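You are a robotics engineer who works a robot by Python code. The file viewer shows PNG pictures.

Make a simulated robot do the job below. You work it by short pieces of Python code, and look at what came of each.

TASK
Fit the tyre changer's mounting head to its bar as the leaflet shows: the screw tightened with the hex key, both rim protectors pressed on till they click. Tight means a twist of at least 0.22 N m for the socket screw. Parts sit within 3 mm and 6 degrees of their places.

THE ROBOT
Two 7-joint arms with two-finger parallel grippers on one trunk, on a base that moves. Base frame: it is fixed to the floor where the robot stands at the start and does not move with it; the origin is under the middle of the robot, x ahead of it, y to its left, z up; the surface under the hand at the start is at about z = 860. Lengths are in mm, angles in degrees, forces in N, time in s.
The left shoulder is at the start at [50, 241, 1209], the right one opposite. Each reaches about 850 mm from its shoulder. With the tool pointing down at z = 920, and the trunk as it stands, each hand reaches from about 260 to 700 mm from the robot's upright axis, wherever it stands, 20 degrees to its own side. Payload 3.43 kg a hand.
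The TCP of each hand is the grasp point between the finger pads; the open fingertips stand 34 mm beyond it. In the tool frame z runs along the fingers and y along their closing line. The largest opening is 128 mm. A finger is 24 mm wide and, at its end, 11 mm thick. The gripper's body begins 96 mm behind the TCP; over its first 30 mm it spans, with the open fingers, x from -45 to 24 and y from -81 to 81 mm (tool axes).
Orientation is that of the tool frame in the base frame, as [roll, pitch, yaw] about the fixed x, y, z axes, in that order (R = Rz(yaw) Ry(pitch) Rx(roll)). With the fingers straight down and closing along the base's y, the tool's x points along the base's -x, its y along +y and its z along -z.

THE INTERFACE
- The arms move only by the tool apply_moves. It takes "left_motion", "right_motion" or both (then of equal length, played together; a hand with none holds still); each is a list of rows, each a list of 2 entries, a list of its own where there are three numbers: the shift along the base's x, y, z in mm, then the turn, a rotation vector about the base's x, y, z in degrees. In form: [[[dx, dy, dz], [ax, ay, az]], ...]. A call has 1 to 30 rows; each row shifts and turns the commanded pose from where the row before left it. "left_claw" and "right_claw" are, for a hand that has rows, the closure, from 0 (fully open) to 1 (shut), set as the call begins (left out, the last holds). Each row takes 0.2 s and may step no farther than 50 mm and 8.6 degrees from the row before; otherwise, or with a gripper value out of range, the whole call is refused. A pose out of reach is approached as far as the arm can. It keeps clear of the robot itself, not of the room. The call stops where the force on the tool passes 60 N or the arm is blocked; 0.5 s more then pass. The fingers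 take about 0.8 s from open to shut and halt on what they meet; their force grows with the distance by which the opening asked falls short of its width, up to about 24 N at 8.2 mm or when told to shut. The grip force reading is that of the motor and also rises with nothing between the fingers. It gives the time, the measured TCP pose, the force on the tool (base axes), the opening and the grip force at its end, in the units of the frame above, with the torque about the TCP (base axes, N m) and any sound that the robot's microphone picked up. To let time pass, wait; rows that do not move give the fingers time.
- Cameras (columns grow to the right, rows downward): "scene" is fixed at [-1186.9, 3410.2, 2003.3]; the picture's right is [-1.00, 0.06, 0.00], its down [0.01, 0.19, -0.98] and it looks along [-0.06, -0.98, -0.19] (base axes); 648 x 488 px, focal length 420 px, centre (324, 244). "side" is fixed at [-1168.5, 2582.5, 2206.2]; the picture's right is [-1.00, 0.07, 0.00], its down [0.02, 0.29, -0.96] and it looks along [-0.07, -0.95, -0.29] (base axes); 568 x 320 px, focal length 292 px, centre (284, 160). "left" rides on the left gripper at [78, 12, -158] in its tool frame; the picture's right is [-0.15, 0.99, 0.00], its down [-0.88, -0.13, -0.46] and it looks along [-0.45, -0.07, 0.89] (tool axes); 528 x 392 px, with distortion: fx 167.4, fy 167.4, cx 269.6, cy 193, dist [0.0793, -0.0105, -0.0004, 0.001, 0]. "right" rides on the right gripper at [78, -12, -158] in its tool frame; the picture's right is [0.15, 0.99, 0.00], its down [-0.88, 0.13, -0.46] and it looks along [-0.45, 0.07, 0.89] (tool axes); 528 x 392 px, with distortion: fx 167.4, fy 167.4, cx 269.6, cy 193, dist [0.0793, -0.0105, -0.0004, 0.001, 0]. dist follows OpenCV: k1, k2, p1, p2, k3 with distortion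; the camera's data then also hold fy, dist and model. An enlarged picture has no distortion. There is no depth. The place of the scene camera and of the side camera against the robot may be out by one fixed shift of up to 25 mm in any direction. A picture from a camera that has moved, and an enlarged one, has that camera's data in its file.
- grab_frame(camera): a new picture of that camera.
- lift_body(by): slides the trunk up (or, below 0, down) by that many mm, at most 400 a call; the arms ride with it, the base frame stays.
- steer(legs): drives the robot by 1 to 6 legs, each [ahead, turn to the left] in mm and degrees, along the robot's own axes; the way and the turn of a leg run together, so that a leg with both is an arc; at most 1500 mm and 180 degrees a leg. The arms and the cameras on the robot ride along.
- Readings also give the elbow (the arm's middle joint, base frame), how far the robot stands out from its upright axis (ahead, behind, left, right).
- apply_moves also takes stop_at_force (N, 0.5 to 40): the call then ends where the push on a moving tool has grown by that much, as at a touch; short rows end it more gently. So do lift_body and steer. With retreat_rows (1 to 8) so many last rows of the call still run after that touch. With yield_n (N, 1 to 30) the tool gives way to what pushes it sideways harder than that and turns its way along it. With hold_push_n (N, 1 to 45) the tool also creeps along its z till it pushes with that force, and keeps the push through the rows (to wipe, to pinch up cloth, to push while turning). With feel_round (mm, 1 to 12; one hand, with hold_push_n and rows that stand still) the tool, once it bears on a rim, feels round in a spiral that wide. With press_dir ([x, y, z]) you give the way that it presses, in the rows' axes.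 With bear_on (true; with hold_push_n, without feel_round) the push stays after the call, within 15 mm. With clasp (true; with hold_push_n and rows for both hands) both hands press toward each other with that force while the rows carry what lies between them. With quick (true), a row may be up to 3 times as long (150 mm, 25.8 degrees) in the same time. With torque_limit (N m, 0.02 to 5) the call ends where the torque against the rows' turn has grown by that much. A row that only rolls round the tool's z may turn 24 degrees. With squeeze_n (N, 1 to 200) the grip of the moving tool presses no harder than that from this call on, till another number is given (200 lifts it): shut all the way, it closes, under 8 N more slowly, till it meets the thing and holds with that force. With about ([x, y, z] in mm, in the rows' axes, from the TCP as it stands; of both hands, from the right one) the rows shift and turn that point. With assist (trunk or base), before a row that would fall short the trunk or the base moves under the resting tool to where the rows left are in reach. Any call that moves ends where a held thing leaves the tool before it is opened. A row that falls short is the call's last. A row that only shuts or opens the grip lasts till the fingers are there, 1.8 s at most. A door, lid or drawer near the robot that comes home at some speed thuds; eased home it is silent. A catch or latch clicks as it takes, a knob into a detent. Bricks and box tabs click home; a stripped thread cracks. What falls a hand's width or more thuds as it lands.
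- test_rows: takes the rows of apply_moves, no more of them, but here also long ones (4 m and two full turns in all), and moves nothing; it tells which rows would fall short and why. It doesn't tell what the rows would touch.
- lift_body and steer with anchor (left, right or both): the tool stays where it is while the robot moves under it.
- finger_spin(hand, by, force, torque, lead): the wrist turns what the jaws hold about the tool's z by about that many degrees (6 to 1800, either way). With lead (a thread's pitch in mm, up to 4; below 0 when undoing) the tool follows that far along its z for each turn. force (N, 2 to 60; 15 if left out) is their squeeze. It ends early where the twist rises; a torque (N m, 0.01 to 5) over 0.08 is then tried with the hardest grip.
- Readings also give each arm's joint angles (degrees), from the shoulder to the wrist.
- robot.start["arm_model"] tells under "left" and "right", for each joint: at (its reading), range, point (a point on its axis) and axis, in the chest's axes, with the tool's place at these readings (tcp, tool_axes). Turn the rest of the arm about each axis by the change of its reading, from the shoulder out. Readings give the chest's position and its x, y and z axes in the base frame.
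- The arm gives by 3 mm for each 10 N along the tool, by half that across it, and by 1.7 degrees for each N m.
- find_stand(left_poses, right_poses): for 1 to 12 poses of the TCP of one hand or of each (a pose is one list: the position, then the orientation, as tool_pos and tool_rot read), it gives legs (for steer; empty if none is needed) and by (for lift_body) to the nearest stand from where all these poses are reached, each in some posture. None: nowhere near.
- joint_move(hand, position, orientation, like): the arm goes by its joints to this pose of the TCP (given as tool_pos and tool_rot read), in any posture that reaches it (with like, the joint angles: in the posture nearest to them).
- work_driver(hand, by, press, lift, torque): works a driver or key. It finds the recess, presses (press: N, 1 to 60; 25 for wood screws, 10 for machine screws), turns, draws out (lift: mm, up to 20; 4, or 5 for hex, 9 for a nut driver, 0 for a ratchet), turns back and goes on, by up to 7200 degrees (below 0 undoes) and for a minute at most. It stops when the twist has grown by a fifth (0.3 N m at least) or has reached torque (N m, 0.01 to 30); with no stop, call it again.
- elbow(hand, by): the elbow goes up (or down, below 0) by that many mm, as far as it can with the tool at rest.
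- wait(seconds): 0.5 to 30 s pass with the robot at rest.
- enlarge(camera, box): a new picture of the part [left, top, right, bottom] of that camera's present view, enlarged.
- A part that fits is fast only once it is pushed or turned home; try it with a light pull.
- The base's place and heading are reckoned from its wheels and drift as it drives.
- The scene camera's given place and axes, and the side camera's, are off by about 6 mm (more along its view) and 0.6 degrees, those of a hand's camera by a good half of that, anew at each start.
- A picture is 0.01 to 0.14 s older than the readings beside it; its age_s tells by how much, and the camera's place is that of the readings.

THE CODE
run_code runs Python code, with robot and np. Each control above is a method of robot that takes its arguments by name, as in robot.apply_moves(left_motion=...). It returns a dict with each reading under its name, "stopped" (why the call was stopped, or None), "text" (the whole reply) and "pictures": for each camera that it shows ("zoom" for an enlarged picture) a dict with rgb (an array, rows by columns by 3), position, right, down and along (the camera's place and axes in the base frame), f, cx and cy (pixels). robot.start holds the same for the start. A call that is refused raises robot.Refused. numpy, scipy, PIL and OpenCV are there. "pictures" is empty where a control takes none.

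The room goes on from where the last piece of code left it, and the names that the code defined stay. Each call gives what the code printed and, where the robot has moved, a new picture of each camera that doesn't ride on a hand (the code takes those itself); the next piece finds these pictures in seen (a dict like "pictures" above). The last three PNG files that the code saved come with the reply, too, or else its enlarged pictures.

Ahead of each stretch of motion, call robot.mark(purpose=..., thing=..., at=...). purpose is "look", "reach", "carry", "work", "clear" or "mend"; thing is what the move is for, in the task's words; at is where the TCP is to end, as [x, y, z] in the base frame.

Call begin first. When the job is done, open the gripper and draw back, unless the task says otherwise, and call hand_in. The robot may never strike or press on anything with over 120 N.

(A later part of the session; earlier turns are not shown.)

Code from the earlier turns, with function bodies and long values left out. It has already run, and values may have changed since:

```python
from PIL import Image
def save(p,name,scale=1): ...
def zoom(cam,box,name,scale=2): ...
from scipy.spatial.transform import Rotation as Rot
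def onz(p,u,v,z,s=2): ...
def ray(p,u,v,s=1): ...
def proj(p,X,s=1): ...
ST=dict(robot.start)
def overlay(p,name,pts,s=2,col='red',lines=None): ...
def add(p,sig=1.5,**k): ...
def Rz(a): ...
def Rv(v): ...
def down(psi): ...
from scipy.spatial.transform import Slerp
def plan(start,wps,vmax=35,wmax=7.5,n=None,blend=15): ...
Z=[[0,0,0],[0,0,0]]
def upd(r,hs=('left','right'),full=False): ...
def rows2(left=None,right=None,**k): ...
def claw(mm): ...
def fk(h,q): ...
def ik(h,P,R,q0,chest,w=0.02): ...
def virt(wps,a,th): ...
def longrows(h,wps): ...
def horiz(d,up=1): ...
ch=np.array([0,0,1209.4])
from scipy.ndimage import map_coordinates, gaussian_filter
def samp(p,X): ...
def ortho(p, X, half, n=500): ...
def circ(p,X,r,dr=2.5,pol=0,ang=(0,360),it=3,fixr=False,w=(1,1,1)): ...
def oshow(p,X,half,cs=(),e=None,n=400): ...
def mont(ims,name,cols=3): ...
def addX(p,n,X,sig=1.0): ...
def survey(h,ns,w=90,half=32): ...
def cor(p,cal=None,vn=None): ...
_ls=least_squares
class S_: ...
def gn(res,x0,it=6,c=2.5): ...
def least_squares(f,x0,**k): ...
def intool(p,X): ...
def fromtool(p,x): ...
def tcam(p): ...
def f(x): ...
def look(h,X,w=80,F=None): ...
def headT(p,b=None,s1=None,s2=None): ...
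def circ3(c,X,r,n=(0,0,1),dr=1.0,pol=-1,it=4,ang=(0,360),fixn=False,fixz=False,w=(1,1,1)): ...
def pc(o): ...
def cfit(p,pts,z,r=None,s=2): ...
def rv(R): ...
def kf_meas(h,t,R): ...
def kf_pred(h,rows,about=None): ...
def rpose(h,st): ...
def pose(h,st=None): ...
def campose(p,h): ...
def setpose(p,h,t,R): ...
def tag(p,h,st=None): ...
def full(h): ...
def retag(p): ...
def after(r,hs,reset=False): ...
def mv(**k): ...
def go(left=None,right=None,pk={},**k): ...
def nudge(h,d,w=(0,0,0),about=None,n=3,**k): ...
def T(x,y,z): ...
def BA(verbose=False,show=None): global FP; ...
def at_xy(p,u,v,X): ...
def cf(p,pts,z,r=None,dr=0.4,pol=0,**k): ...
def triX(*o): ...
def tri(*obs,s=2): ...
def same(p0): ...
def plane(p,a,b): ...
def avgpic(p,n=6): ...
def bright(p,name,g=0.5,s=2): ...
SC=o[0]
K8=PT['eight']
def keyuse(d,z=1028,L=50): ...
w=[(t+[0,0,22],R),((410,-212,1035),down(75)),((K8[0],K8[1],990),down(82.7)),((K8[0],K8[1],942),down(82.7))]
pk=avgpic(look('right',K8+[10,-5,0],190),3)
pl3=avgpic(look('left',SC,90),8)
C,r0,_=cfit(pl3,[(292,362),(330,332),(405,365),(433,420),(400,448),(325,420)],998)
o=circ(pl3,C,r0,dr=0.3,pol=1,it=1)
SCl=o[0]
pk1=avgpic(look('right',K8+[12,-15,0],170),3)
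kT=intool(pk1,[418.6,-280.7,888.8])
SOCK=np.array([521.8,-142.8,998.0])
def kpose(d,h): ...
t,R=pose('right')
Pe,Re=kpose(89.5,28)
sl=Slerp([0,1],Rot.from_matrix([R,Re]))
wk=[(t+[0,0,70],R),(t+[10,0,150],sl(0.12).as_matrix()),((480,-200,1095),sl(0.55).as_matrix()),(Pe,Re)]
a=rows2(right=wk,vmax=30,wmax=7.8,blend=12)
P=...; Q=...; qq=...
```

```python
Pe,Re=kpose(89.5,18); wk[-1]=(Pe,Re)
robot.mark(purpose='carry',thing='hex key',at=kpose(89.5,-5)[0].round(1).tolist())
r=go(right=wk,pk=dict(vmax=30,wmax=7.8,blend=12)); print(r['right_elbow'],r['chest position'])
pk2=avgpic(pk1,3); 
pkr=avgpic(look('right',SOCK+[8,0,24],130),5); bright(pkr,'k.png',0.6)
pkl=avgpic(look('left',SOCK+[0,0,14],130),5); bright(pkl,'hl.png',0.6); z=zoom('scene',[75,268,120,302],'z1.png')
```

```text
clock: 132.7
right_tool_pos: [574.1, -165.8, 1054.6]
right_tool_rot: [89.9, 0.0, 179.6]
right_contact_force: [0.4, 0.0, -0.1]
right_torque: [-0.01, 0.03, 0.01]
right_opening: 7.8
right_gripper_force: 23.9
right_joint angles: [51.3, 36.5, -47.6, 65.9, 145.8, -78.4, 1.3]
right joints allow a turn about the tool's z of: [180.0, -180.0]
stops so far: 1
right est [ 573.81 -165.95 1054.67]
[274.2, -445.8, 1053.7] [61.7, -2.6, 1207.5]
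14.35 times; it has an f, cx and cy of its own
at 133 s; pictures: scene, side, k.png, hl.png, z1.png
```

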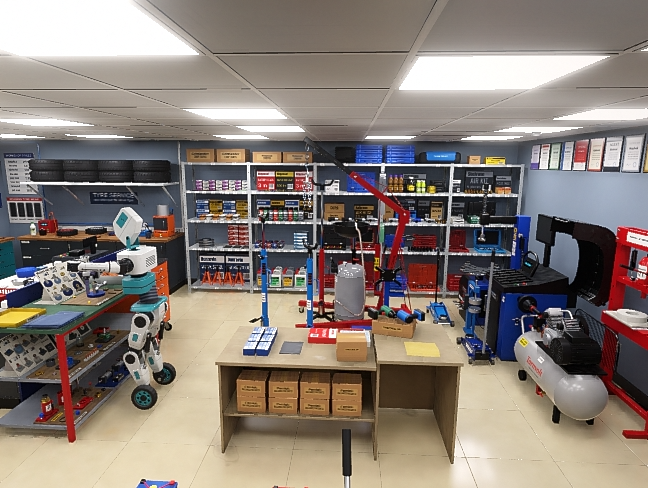

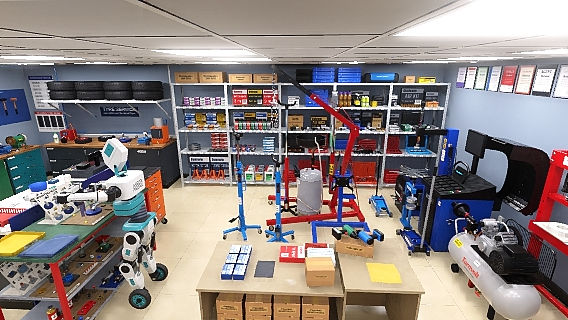

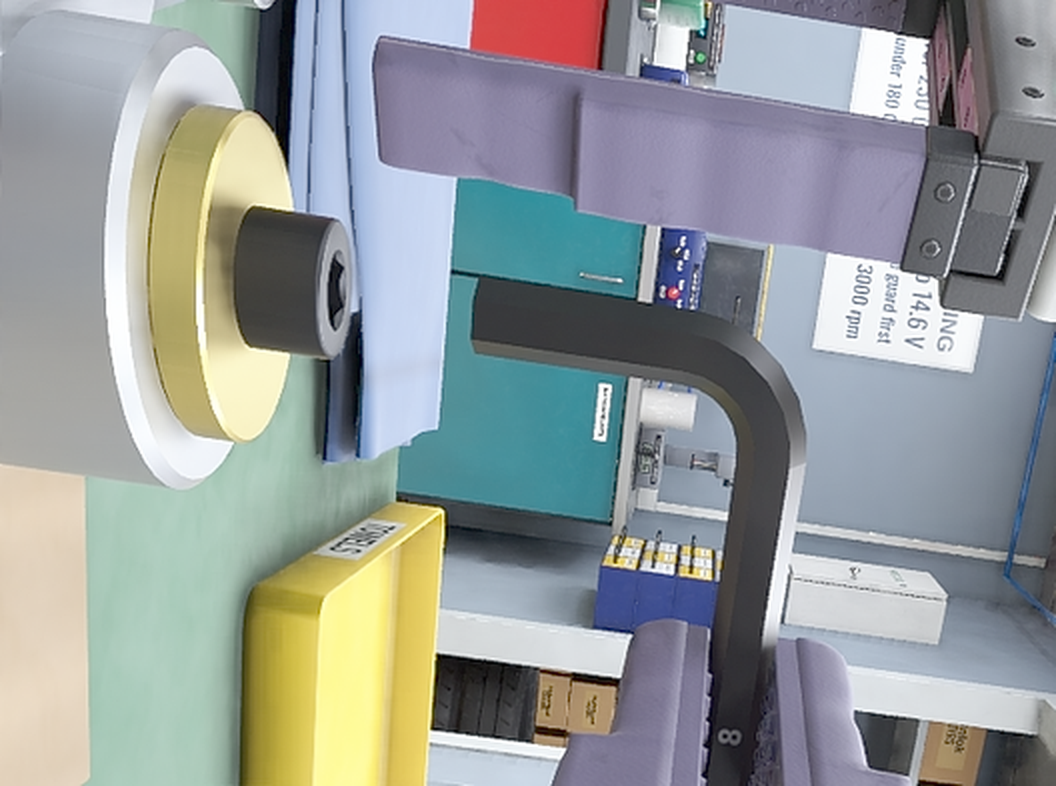

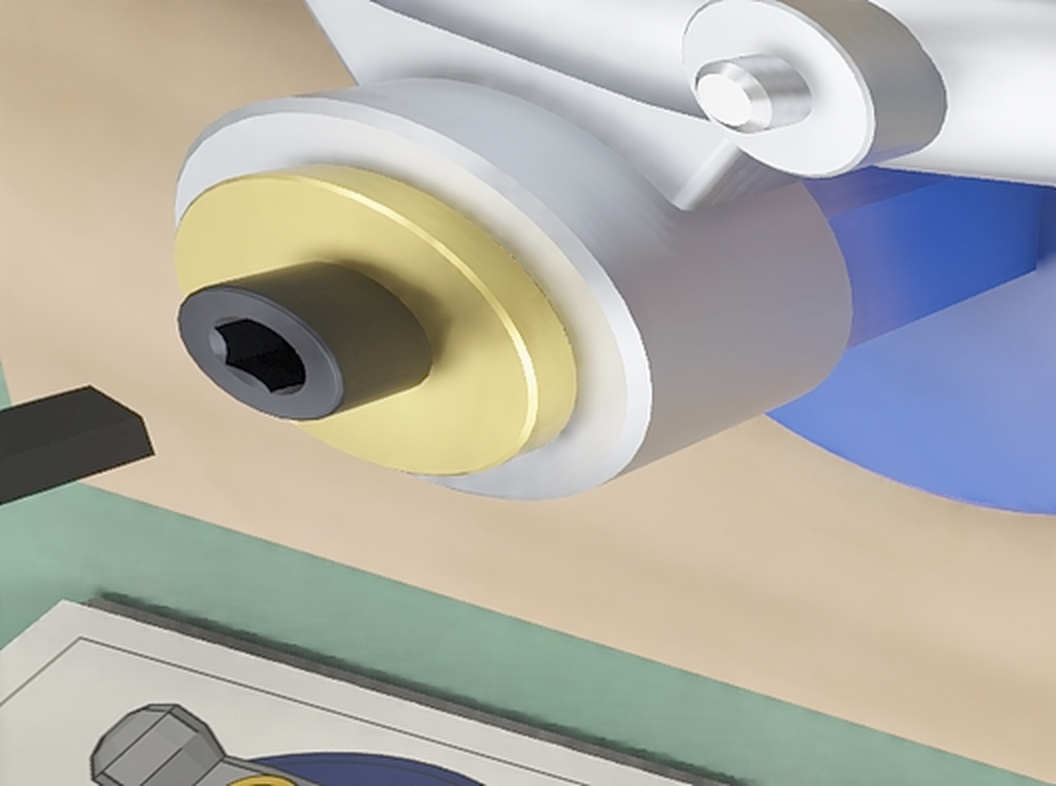

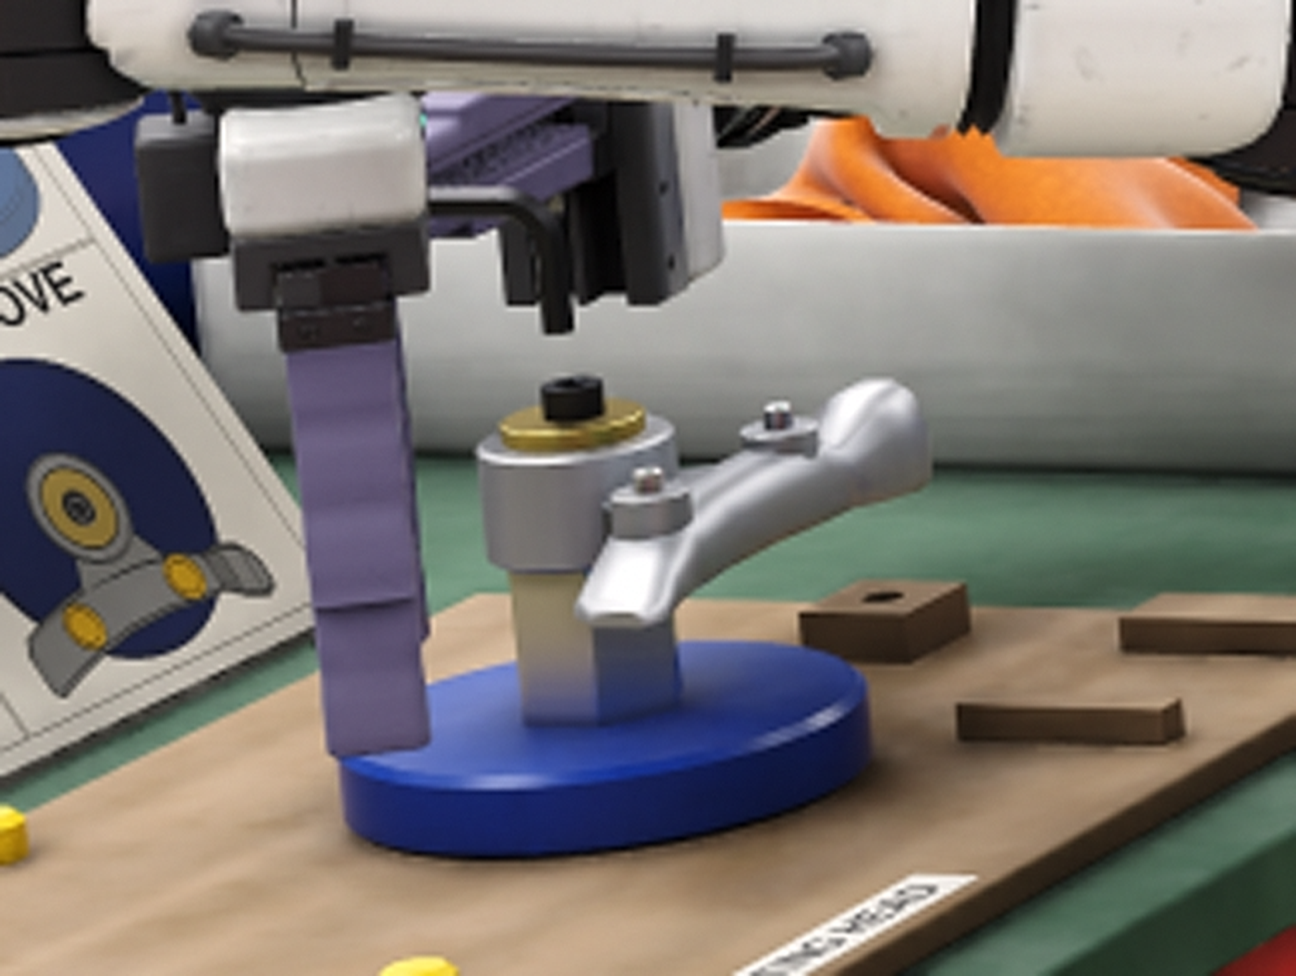

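```python
def edge(p,a,b,w=4,n=25):
    a=np.array(a,float);b=np.array(b,float); d=(b-a)/np.linalg.norm(b-a); nn=np.array([-d[1],d[0]]); im=np.asarray(p['rgb']).astype(float)
    s=np.linspace(0,1,n); o=np.linspace(-w,w,81); P=a+(b-a)*s[:,None,None]+nn*o[None,:,None]
    S=np.stack([map_coordinates(im[...,c],[P[...,1]/2-.5,P[...,0]/2-.5],order=3) for c in range(3)],-1)
    e=o[np.linalg.norm(np.gradient(S,axis=1),axis=2).argmax(1)]
    q=_ls(lambda q:q[0]+q[1]*s-e,[np.median(e),0],loss='cauchy',f_scale=0.3).x
    return a+nn*q[0],b+nn*(q[0]+q[1])
def anchor(p,X):
    q=dict(cor(p)); o=np.array(q['position']); d=(X-o)/np.linalg.norm(X-o); e=SOCK-X; q['position']=o+e-d*(e@d); return q
def sockR(p):
    # screw head seen from the side: two flanks and the far rim of its top
    q=cor(p); X=SOCK.copy()
    for it,w in enumerate((14,3)):
        v=X-q['position']; v[2]=0; v/=np.linalg.norm(v); l=np.array([-v[1],v[0],0]); off=[]
        for sg in (-1,1):
            a,b=edge(p,*proj(q,[X+sg*8*l-[0,0,2],X+sg*8*l-[0,0,8]],2),w=w); o,d=ray(q,*((a+b)/2),2); off.append((o+d*((X-o)@v)/(d@v)-X)@l)
        X=X+l*np.mean(off)
        a,b=edge(p,*proj(q,[X+7.8*v-1.2*l-[0,0,.1],X+7.8*v+1.2*l-[0,0,.1]],2),w=w); o,d=ray(q,*((a+b)/2),2); X[2]=(o+d*((X+7.8*v-o)@v)/(d@v))[2]+.1
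    print('sockR',X.round(2),np.round(off,2)); return X
Xr=sockR(pkr); print(at_xy(pkr,338,289,SOCK)); Xl=circ(pkl,SCl,4.72,dr=0.6,pol=1)[0]; print(Xl,triX((pkr,Xr),(pkl,Xl)))
Xr[2]=at_xy(pkr,338,289,SOCK)[2]
qr,ql=anchor(pkr,Xr),anchor(pkl,Xl)
VO=[(ql,180,90,385),(ql,120,141,416),(ql,60,155,454),(qr,180,479,278),(qr,300,471,338),(qr,0,477,353)]
LO=[(ql,180,edge(pkl,(85,387),(12,406))),(ql,60,edge(pkl,(148,457),(8,502))),(qr,180,edge(pkr,(490,280),(670,304))),(qr,0,edge(pkr,(485,354),(660,380)))]
def kfit(VO,LO,x0):
    def V(x,a,h=0): return x[:3]+Rv(x[3:6])@np.array([x[6]*np.cos(np.radians(a)),x[6]*np.sin(np.radians(a)),h])
    def f(x):
        r=[]
        for q,a,u,v in VO: r+=list(proj(q,V(x,a),2)[0]-(u,v))
        for q,a,E in LO:
            A,B=proj(q,[V(x,a),V(x,a,20)],2); d=(B-A)/np.linalg.norm(B-A)
            r+=[3*((e-A)@[-d[1],d[0]]) for e in E]
        return np.array(r)
    s=_ls(f,x0); print('tip-sock',(s.x[:3]-SOCK).round(2),'rot',s.x[3:6].round(2),'R',s.x[6].round(2),s.fun.round(1)); return s.x
kx=kfit(VO,LO,[*(SOCK+[0,0,18]),0,0,0,4.6]); print(fromtool(pkr,kT)-Xr)
```

```text
sockR [ 521.74 -142.79  998.12] [-8.14  8.14]
[ 521.56980024 -142.7649696   998.94178445]
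[ 521.59119376 -142.76133344  998.        ] (array([ 521.67, -142.76,  998.06]), [0.1, 0.1])
tip-sock [ 0.76  2.51 16.97] rot [-0.03 -0.08 -3.91] R 4.7 [ 1.6 -1.3  2.3  0.6 -0.6  1.7  3.  -2.8  1.9 -0.7 -0.   1.1 -2.2 -0.6  0.6 -0.1 -2.8 -1.6  0.4  1.2]
[ 0.8526773   0.89384871 17.15192384]
at 133 s; pictures: none, as the robot has not moved
```

```python
pkr=avgpic(look('right',SOCK+[0,0,14],80),12); bright(pkr,'k.png',0.45)
pkl=avgpic(look('left',SOCK+[0,0,14],90),12); bright(pkl,'hl.png',0.45)
c0,c1=tcam(pk1),tcam(pk2)
mont([Image.fromarray((255*(np.asarray(ortho(c,np.array([30,-18,19.]),32,640))/255.)**0.5).astype(np.uint8)) for c in (c0,c1)],'m.png')
```

```text
at 133 s; pictures: k.png, hl.png, m.png
```

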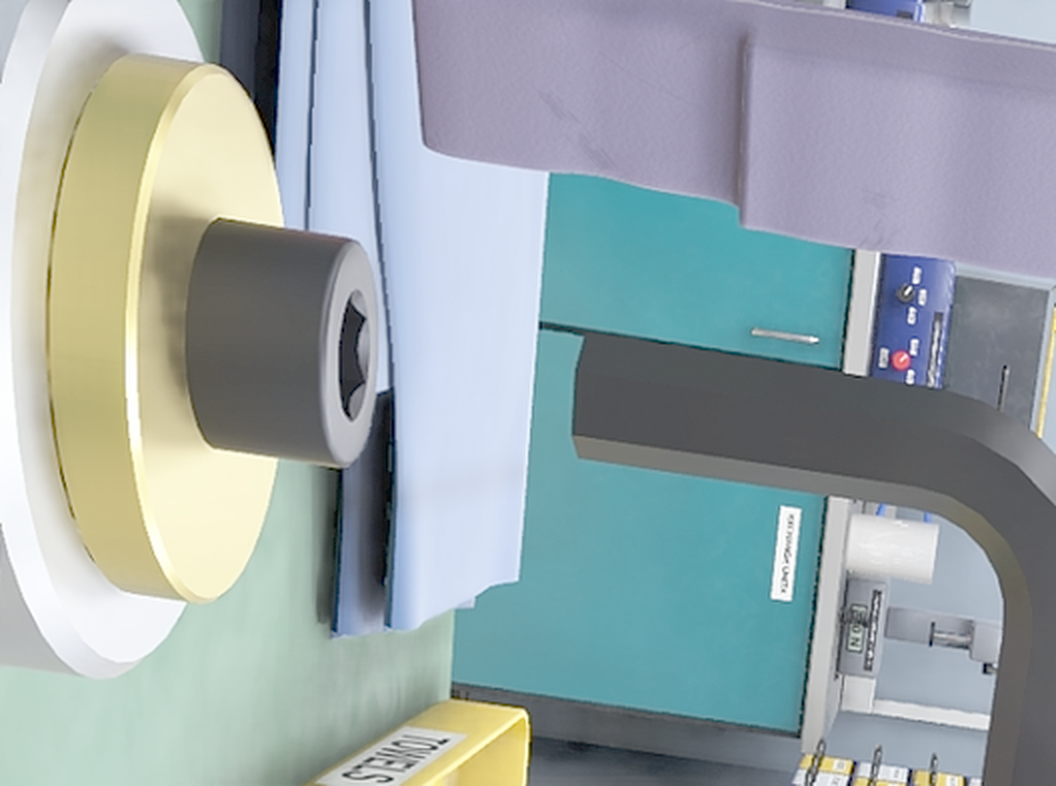

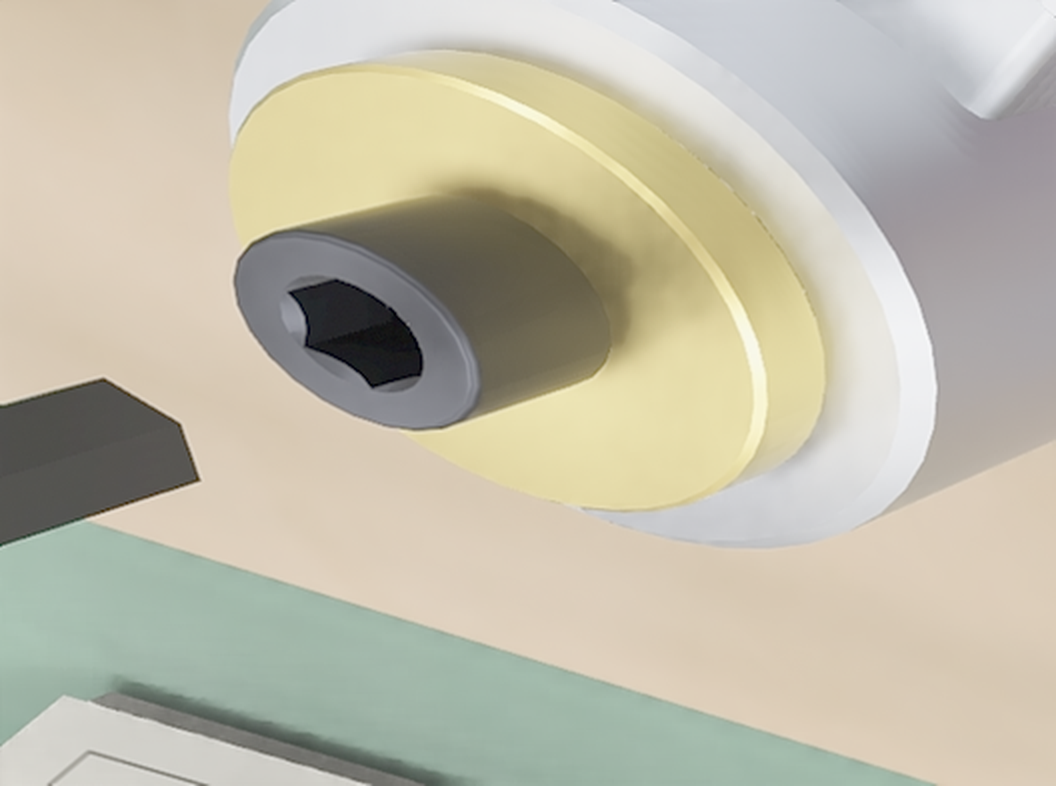

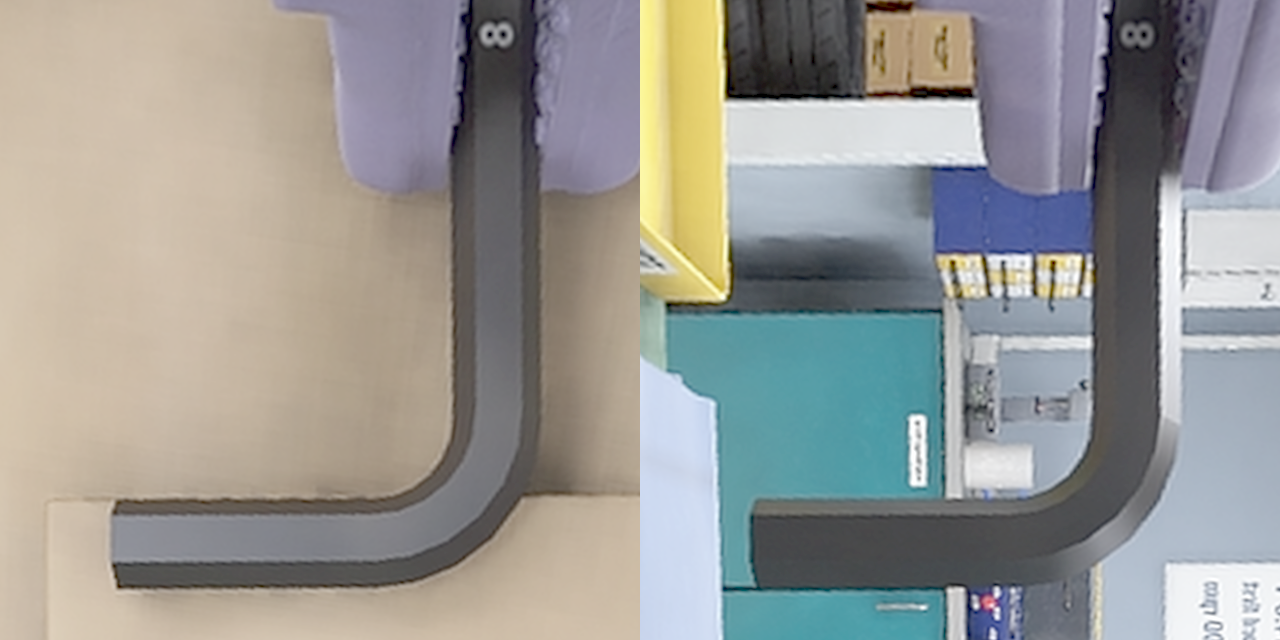

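```python
def isect(A,B):
    s=np.linalg.solve(np.stack([A[1]-A[0],B[0]-B[1]],1),B[0]-A[0]); return A[0]+s[0]*(A[1]-A[0])
e1=edge(pkl,(98,380),(6,405),3); e2=edge(pkl,(111,381),(175,419),3); e3=edge(pkl,(183,428),(198,475),3); e4=edge(pkl,(193,483),(8,543),3)
f1=edge(pkr,(595,335),(850,374),3); f2=edge(pkr,(575,375),(571,427),3); f3=edge(pkr,(585,434),(860,478),3); f4=edge(pkr,(590,459),(820,496),3)
print(isect(e1,e2),isect(e2,e3),isect(e3,e4),isect(f2,f3))
Xr=sockR(pkr); print(at_xy(pkr,354.5,355.5,Xr)); Xl=circ(pkl,Xl,4.72,dr=0.4,pol=1)[0]; print(Xl,triX((pkr,Xr),(pkl,Xl)))
Xr[2]=(Xr[2]+at_xy(pkr,354.5,355.5,Xr)[2])/2
qr,ql=anchor(pkr,Xr),anchor(pkl,Xl)
VO=[(ql,180,*isect(e1,e2)),(ql,120,*isect(e2,e3)),(ql,60,*isect(e3,e4)),(qr,300,*isect(f2,f3))]
LO=[(ql,180,e1),(ql,60,e4),(qr,180,f1),(qr,0,f4),(qr,300,f3)]
kx=kfit(VO,LO,kx)
for u,v in ((288,292),(304,344),(372,388),(422,374),(336,279)):
    d=onz(ql,u,v,998)-SOCK; print(np.degrees(np.arctan2(d[1],d[0])).round(1),np.hypot(d[0],d[1]).round(2))
```

```text
[103.67776291 377.21673938] [180.78952934 423.13482149] [201.10039435 481.27465204] [571.20561227 435.15793154]
sockR [ 521.73 -142.79  998.16] [-8.16  8.16]
[ 521.71543804 -142.78702943  998.85118086]
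[ 521.85814532 -143.22918625  998.        ] (array([ 521.7 , -142.98,  998.21]), [0.0, 0.0])
tip-sock [ 0.81  2.74 16.76] rot [ 0.35 -0.08 -0.12] R 4.7 [-1.8 -0.3 -1.3 -0.   0.   1.2 -4.5 -0.8 -2.1 -0.4  3.2  0.8 -1.6 -1.5  1.5  1.7  0.5  0.7]
-123.2 4.59
-64.8 4.35
0.5 4.44
63.6 4.58
-179.7 4.7
at 133 s; pictures: none, as the robot has not moved
```

```python
r=nudge('right',[-0.8,-2.3,-13.8],[0,0,-0.4],about=kx[:3],n=5)
pkr=avgpic(look('right',SOCK+[0,0,5],70),10); bright(pkr,'k.png',0.45)
pkl=avgpic(pkl,10); bright(pkl,'hl.png',0.45)
```

```text
clock: 133.9
right_tool_pos: [572.1, -168.1, 1041.6]
right_tool_rot: [89.8, 0.1, 179.0]
right_contact_force: [0.4, 1.0, 0.0]
right_torque: [-0.04, 0.01, 0.02]
right_opening: 7.8
right_gripper_force: 24.5
right_joint angles: [48.1, 35.1, -43.3, 65.3, 142.2, -79.7, 1.3]
right joints allow a turn about the tool's z of: [180.0, -180.0]
stops so far: 1
right est [ 572.63 -168.12 1041.3 ]
at 134 s; pictures: scene, side, k.png, hl.png
```

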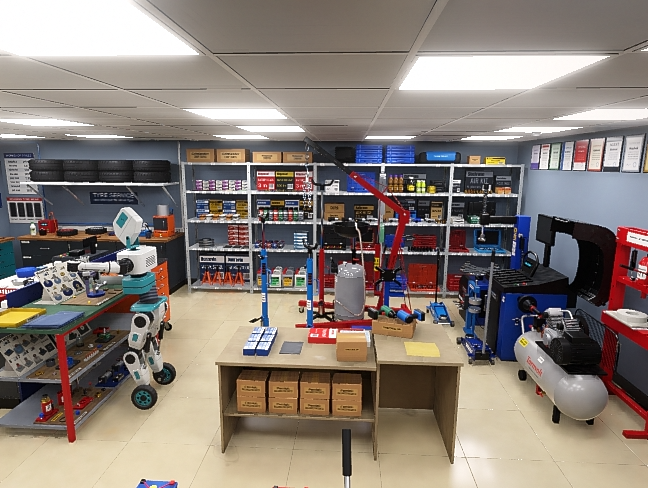

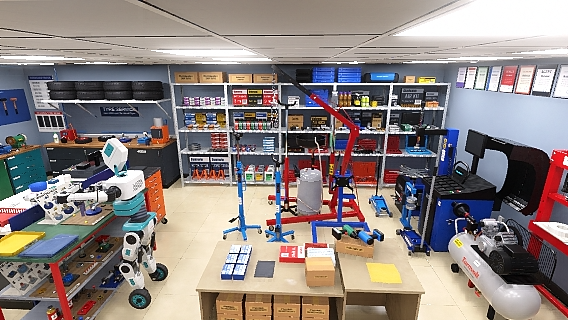

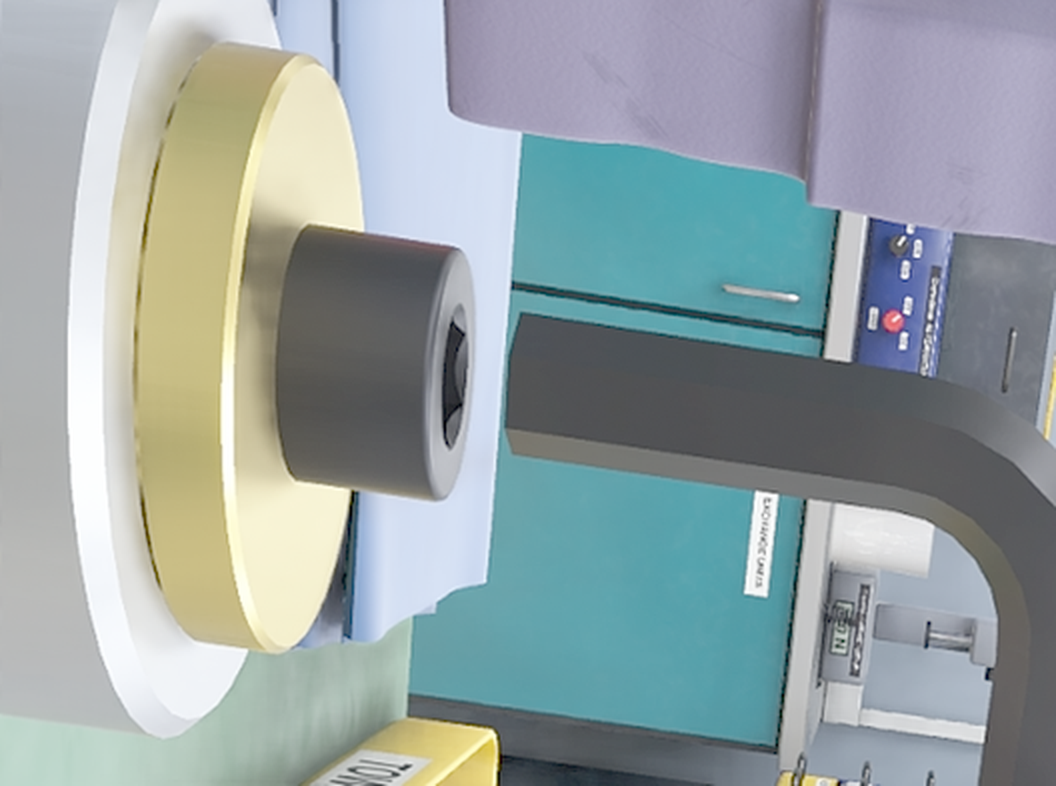

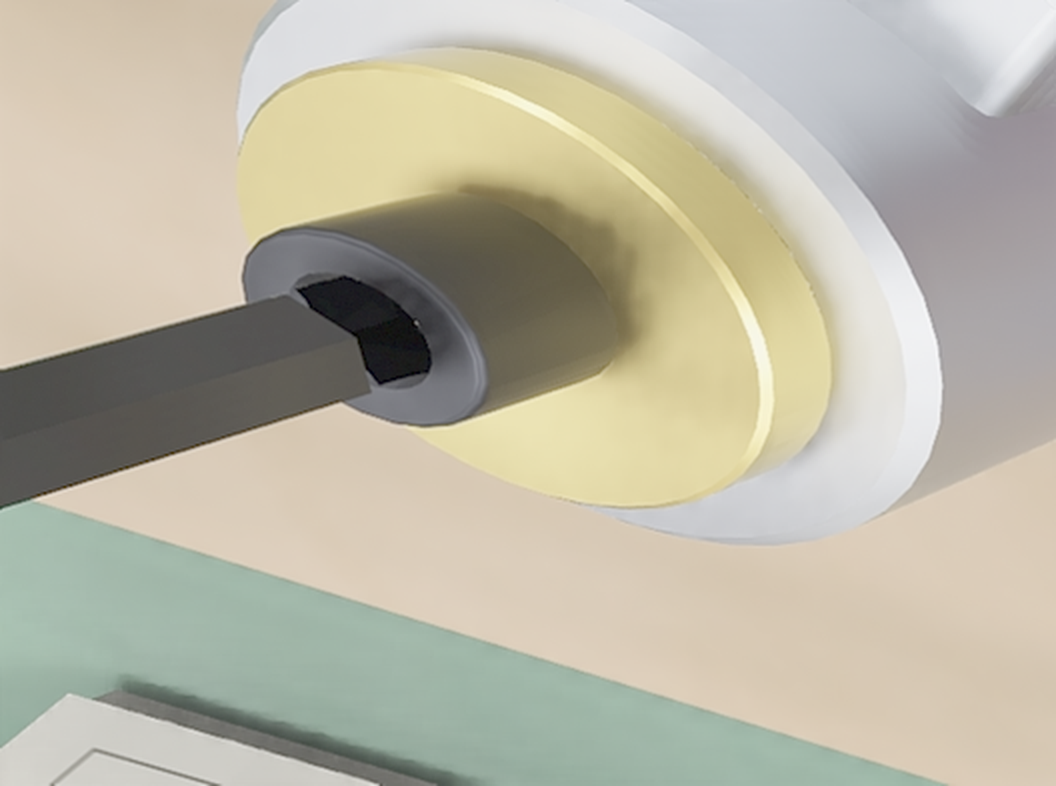

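```python
def lat(p,E,ztarget=None):
    # lateral offset (from SOCK) of an upright outline, as seen from this camera
    q=cor(p); v=SOCK-q['position']; v[2]=0; v/=np.linalg.norm(v); l=np.array([-v[1],v[0],0]); P=[]
    for e in E:
        o,d=ray(q,*e,2); X=o+d*((SOCK-o)@v)/(d@v); P.append(((X-SOCK)@l,X[2]))
    return l,np.array(P)
res=[]
for p,K_,S_2 in ((pkr,[((530,314),(810,357)),((520,456),(750,491))],[((315,225),(445,244)),((302,481),(425,498))]),(pkl,[((235,307),(10,367)),((335,403),(45,493))],[((315,224),(430,194)),((490,411),(585,378))])):
    k=[lat(p,edge(p,a,b,3)) for a,b in K_]; s=[lat(p,edge(p,a,b,3)) for a,b in S_2]
    print(k[0][0].round(2),[x[1].round(2).tolist() for x in k],[x[1].round(2).tolist() for x in s])
    res.append((k[0][0][:2],(k[0][1][0,0]+k[1][1][0,0])/2-(s[0][1][:,0].mean()+s[1][1][:,0].mean())/2))
print(res,np.linalg.solve([r_[0] for r_ in res],[r_[1] for r_ in res]))
print(at_xy(pkr,516,384,SOCK)-at_xy(pkr,455,376,SOCK))
```

```text
[-0.99  0.16  0.  ] [[[4.93, 1002.61], [4.94, 1021.5]], [[-4.24, 1002.68], [-4.24, 1018.44]]] [[[8.35, 988.11], [8.33, 996.67]], [[-8.01, 988.13], [-8.04, 996.48]]]
[0.86 0.51 0.  ] [[[-4.22, 1003.0], [-4.23, 1015.75]], [[3.93, 1002.48], [3.94, 1019.53]]] [[[-8.49, 994.98], [-8.42, 987.21]], [[7.83, 994.65], [7.81, 987.48]]]
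[(array([-0.98655607,  0.16342316]), np.float64(0.18868116310264638)), (array([0.85767954, 0.51418461]), np.float64(0.17649830532002864))] [-0.10529685  0.51889779]
[-0.07933941  0.01288805  4.10282418]
at 134 s; pictures: none, as the robot has not moved
```

```python
r=mv(right_motion=[T(0.1,-0.45,-1.5),T(0,0,-1.5)]+[T(0,0,-1)]*8,stop_at_force=3)
pkr=avgpic(pkr,6); bright(pkr,'k.png',0.45)
pkl=avgpic(pkl,6); bright(pkl,'hl.png',0.45)
```

```text
clock: 135.7
right_tool_pos: [573.1, -168.8, 1038.0]
right_tool_rot: [89.8, 0.1, 179.0]
right_contact_force: [-0.2, -0.4, 0.2]
right_torque: [0.0, 0.04, 0.01]
right_opening: 7.8
right_gripper_force: 23.3
right_joint angles: [48.1, 34.7, -43.2, 64.3, 142.0, -80.2, 0.7]
right joints allow a turn about the tool's z of: [180.0, -180.0]
stops so far: 1
stopped in row 6 (right hand): the force on the tool changed by as much as was asked; the commanded pose now lies on the row's line, as far along as the tool got
right est [ 573.1 -168.8 1038. ]
at 136 s; pictures: scene, side, k.png, hl.png
```

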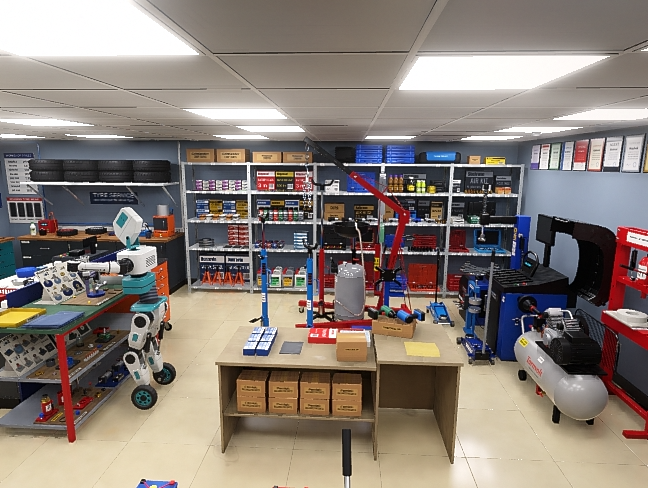

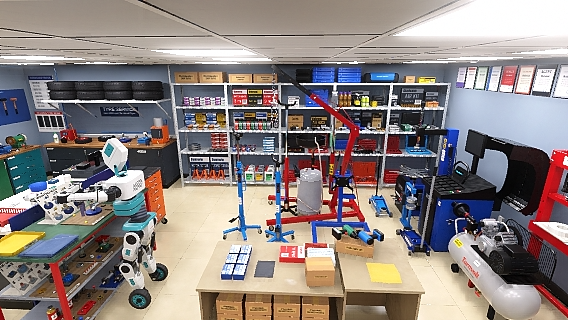

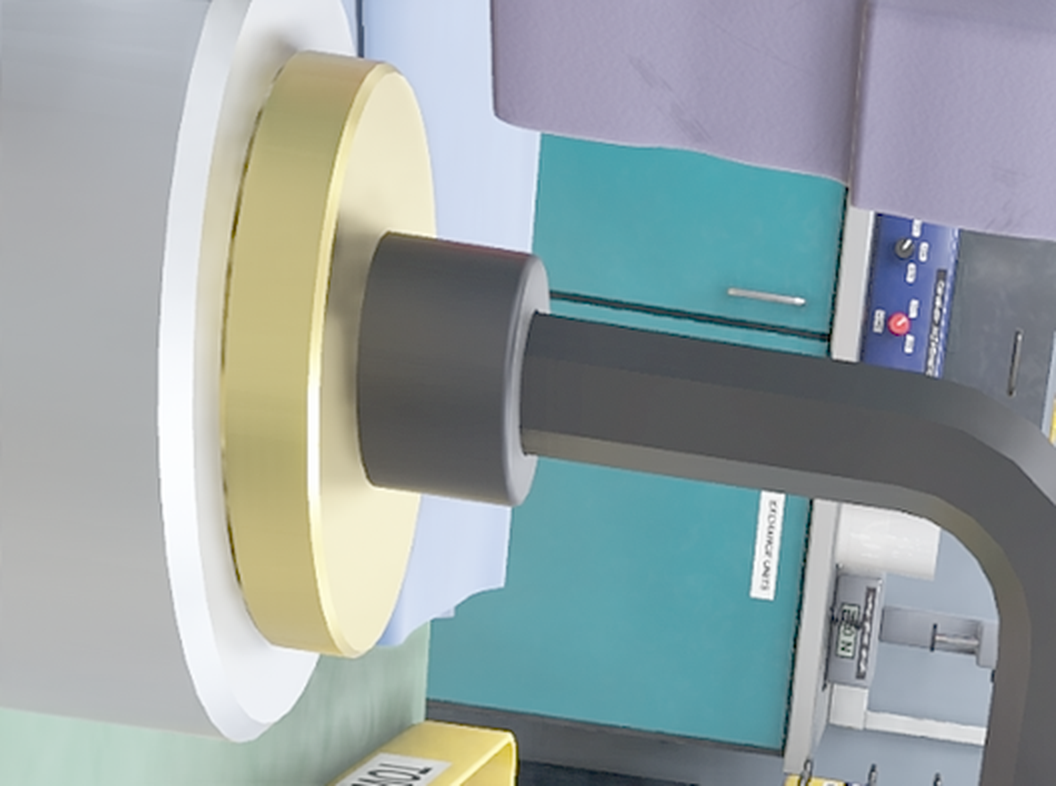

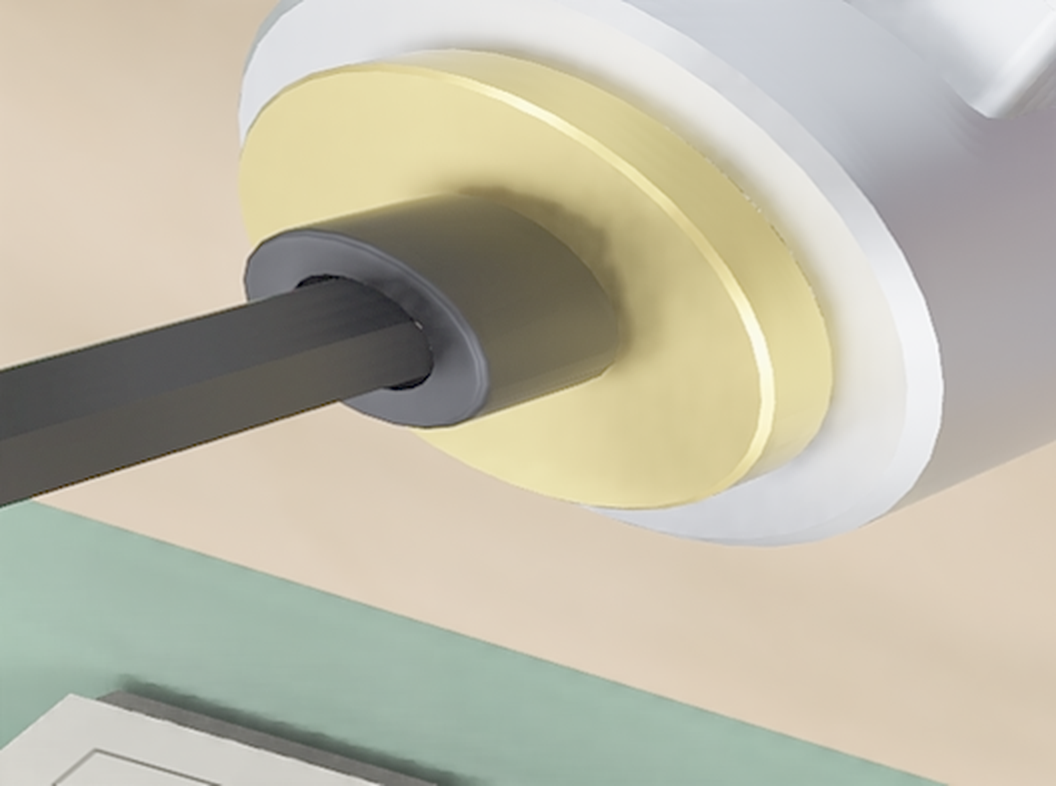

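```python
def koff(sets):
    res=[]
    for p,K_,S_2 in sets:
        k=[lat(p,edge(p,a,b,4)) for a,b in K_]; s=[lat(p,edge(p,a,b,4)) for a,b in S_2]
        print(k[0][0].round(2),[x[1].round(2).tolist() for x in k],[x[1].round(2).tolist() for x in s])
        res.append((k[0][0][:2],(k[0][1][0,0]+k[1][1][0,0])/2-(s[0][1][:,0].mean()+s[1][1][:,0].mean())/2))
    x=np.linalg.solve([r_[0] for r_ in res],[r_[1] for r_ in res]); print([round(r_[1],2) for r_ in res],x); return x
koff(((pkr,[((560,315),(810,355)),((545,458),(750,490))],[((398,232),(522,252)),((385,487),(505,504))]),(pkl,[((235,307),(10,367)),((335,403),(45,493))],[((315,226),(430,196)),((490,413),(585,380))])))
```

```text
[-0.99  0.16  0.  ] [[[4.08, 1000.38], [4.07, 1017.32]], [[-5.08, 1000.16], [-5.14, 1014.26]]] [[[7.68, 989.3], [7.67, 997.54]], [[-8.65, 989.48], [-8.65, 997.69]]]
[0.86 0.51 0.  ] [[[-4.26, 1002.98], [-4.27, 1015.73]], [[3.88, 1002.45], [3.88, 1019.5]]] [[[-8.37, 995.07], [-8.28, 987.31]], [[7.95, 994.75], [7.97, 987.59]]]
[np.float64(-0.02), np.float64(-0.01)] [ 0.0103662  -0.03419291]
at 136 s; pictures: none, as the robot has not moved
```

```python
robot.mark(purpose='work',thing='socket screw',at=[573,-168.5,1031.5])
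def Rzrow(a,dz=0): return [[0,0,dz],[0,0,a]]
def abt(): return (pose('right')[1]@kT).round(2).tolist()
r=mv(right_motion=[Z,Z,Rzrow(1.5),Rzrow(1.5),Rzrow(-1.5),Rzrow(-1.5),Rzrow(-1.5),Rzrow(-1.5),Z],about=abt(),hold_push_n=5,press_dir=[0,0,-1])
pkr=avgpic(pkr,6); bright(pkr,'k.png',0.45)
pkl=avgpic(pkl,6); bright(pkl,'hl.png',0.45)
```

```text
clock: 137.7
right_tool_pos: [571.4, -171.5, 1030.1]
right_tool_rot: [89.7, -0.4, 176.0]
right_contact_force: [0.7, -1.1, 4.3]
right_torque: [0.12, 0.19, -0.02]
right_opening: 7.8
right_gripper_force: 24.0
right_joint angles: [45.1, 36.4, -42.0, 67.8, 141.8, -76.4, 1.1]
right joints allow a turn about the tool's z of: [180.0, -180.0]
stops so far: 1
right est [ 571.4 -171.5 1030.1]
at 138 s; pictures: scene, side, k.png, hl.png
```

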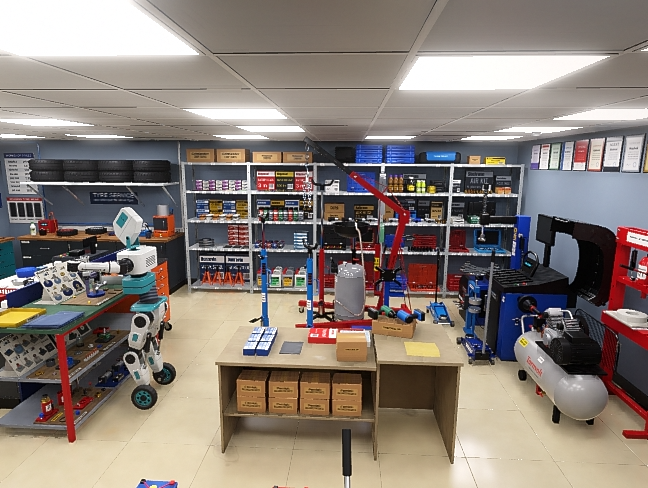

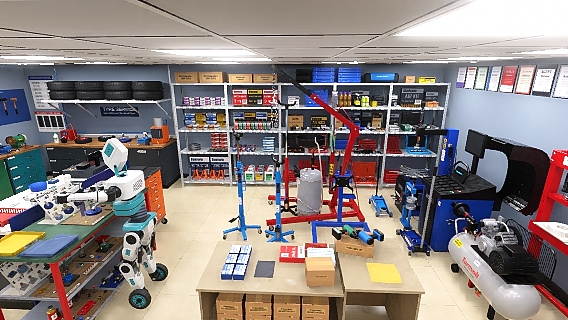

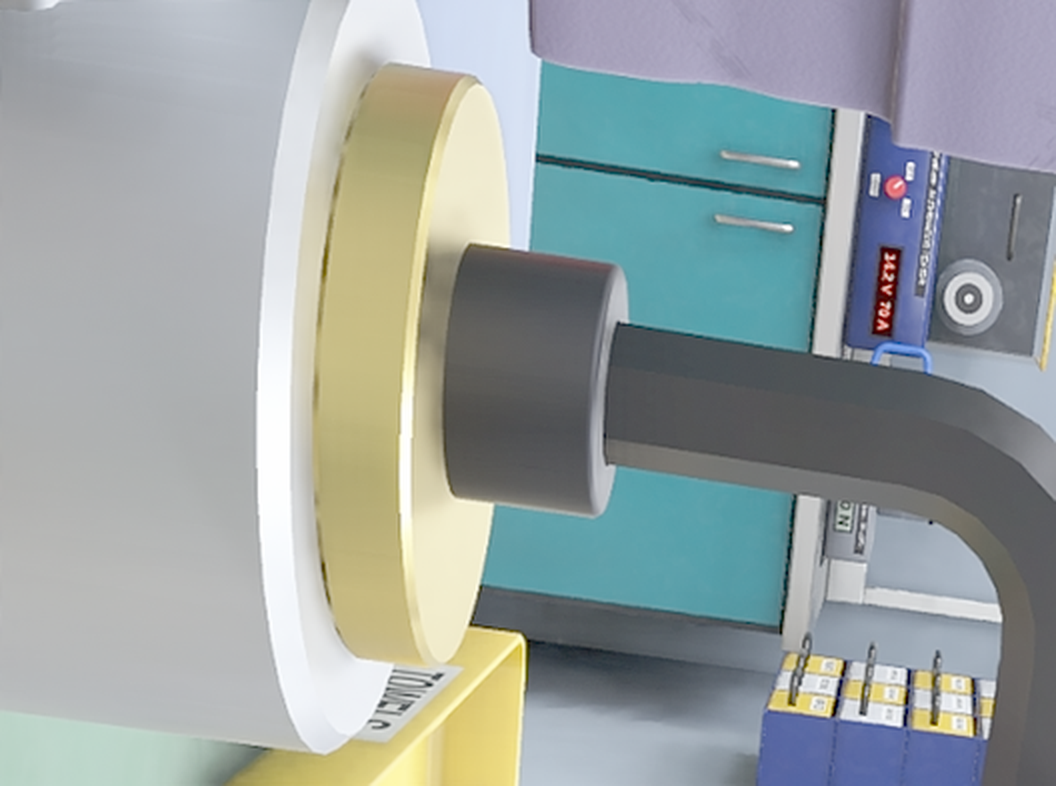

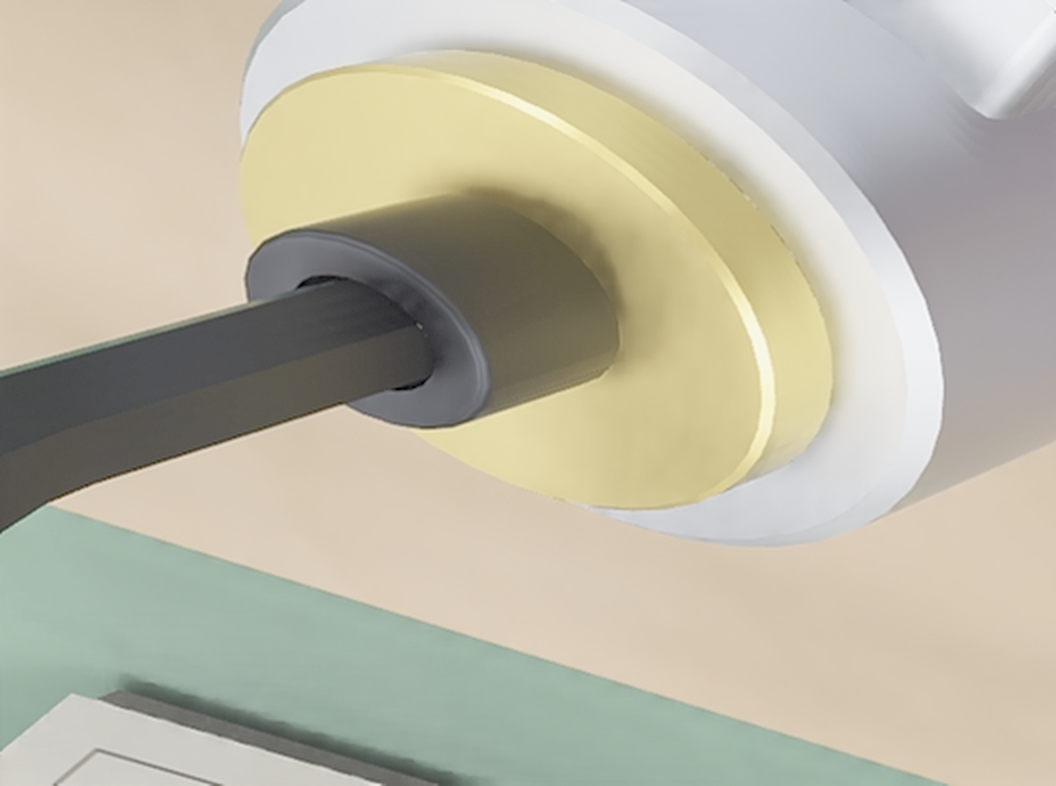

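```python
def twist(r):
    a=-np.array(abt())/1000; F=np.array(r.get('right_mean force',r['right_contact_force'])); tw=r['right_torque'][2]+a[0]*F[1]-a[1]*F[0]; print('twist',round(tw,3),'yaw',r['right_tool_rot'][2]); return tw
r=mv(right_motion=[Rzrow(-1.5)]*10+[Z]*3,about=abt(),torque_limit=0.3); twist(r)
pkr=avgpic(pkr,4); bright(pkr,'k.png',0.45)
pkl=avgpic(pkl,4); bright(pkl,'hl.png',0.45)
```

```text
clock: 140.3
right_tool_pos: [562.6, -182.6, 1030.3]
right_tool_rot: [89.4, 0.0, 161.2]
right_contact_force: [0.8, 1.4, 4.4]
right_mean force: [0.55, 1.98, 4.54]
right_torque: [0.15, 0.09, 0.13]
right_opening: 7.8
right_gripper_force: 23.5
right_joint angles: [32.2, 45.3, -36.0, 87.3, 141.9, -55.3, 3.2]
right joints allow a turn about the tool's z of: [180.0, -190.0]
stops so far: 1
right est [ 562.6 -182.6 1030.3]
twist 0.233 yaw 161.2
at 140 s; pictures: scene, side, k.png, hl.png
```

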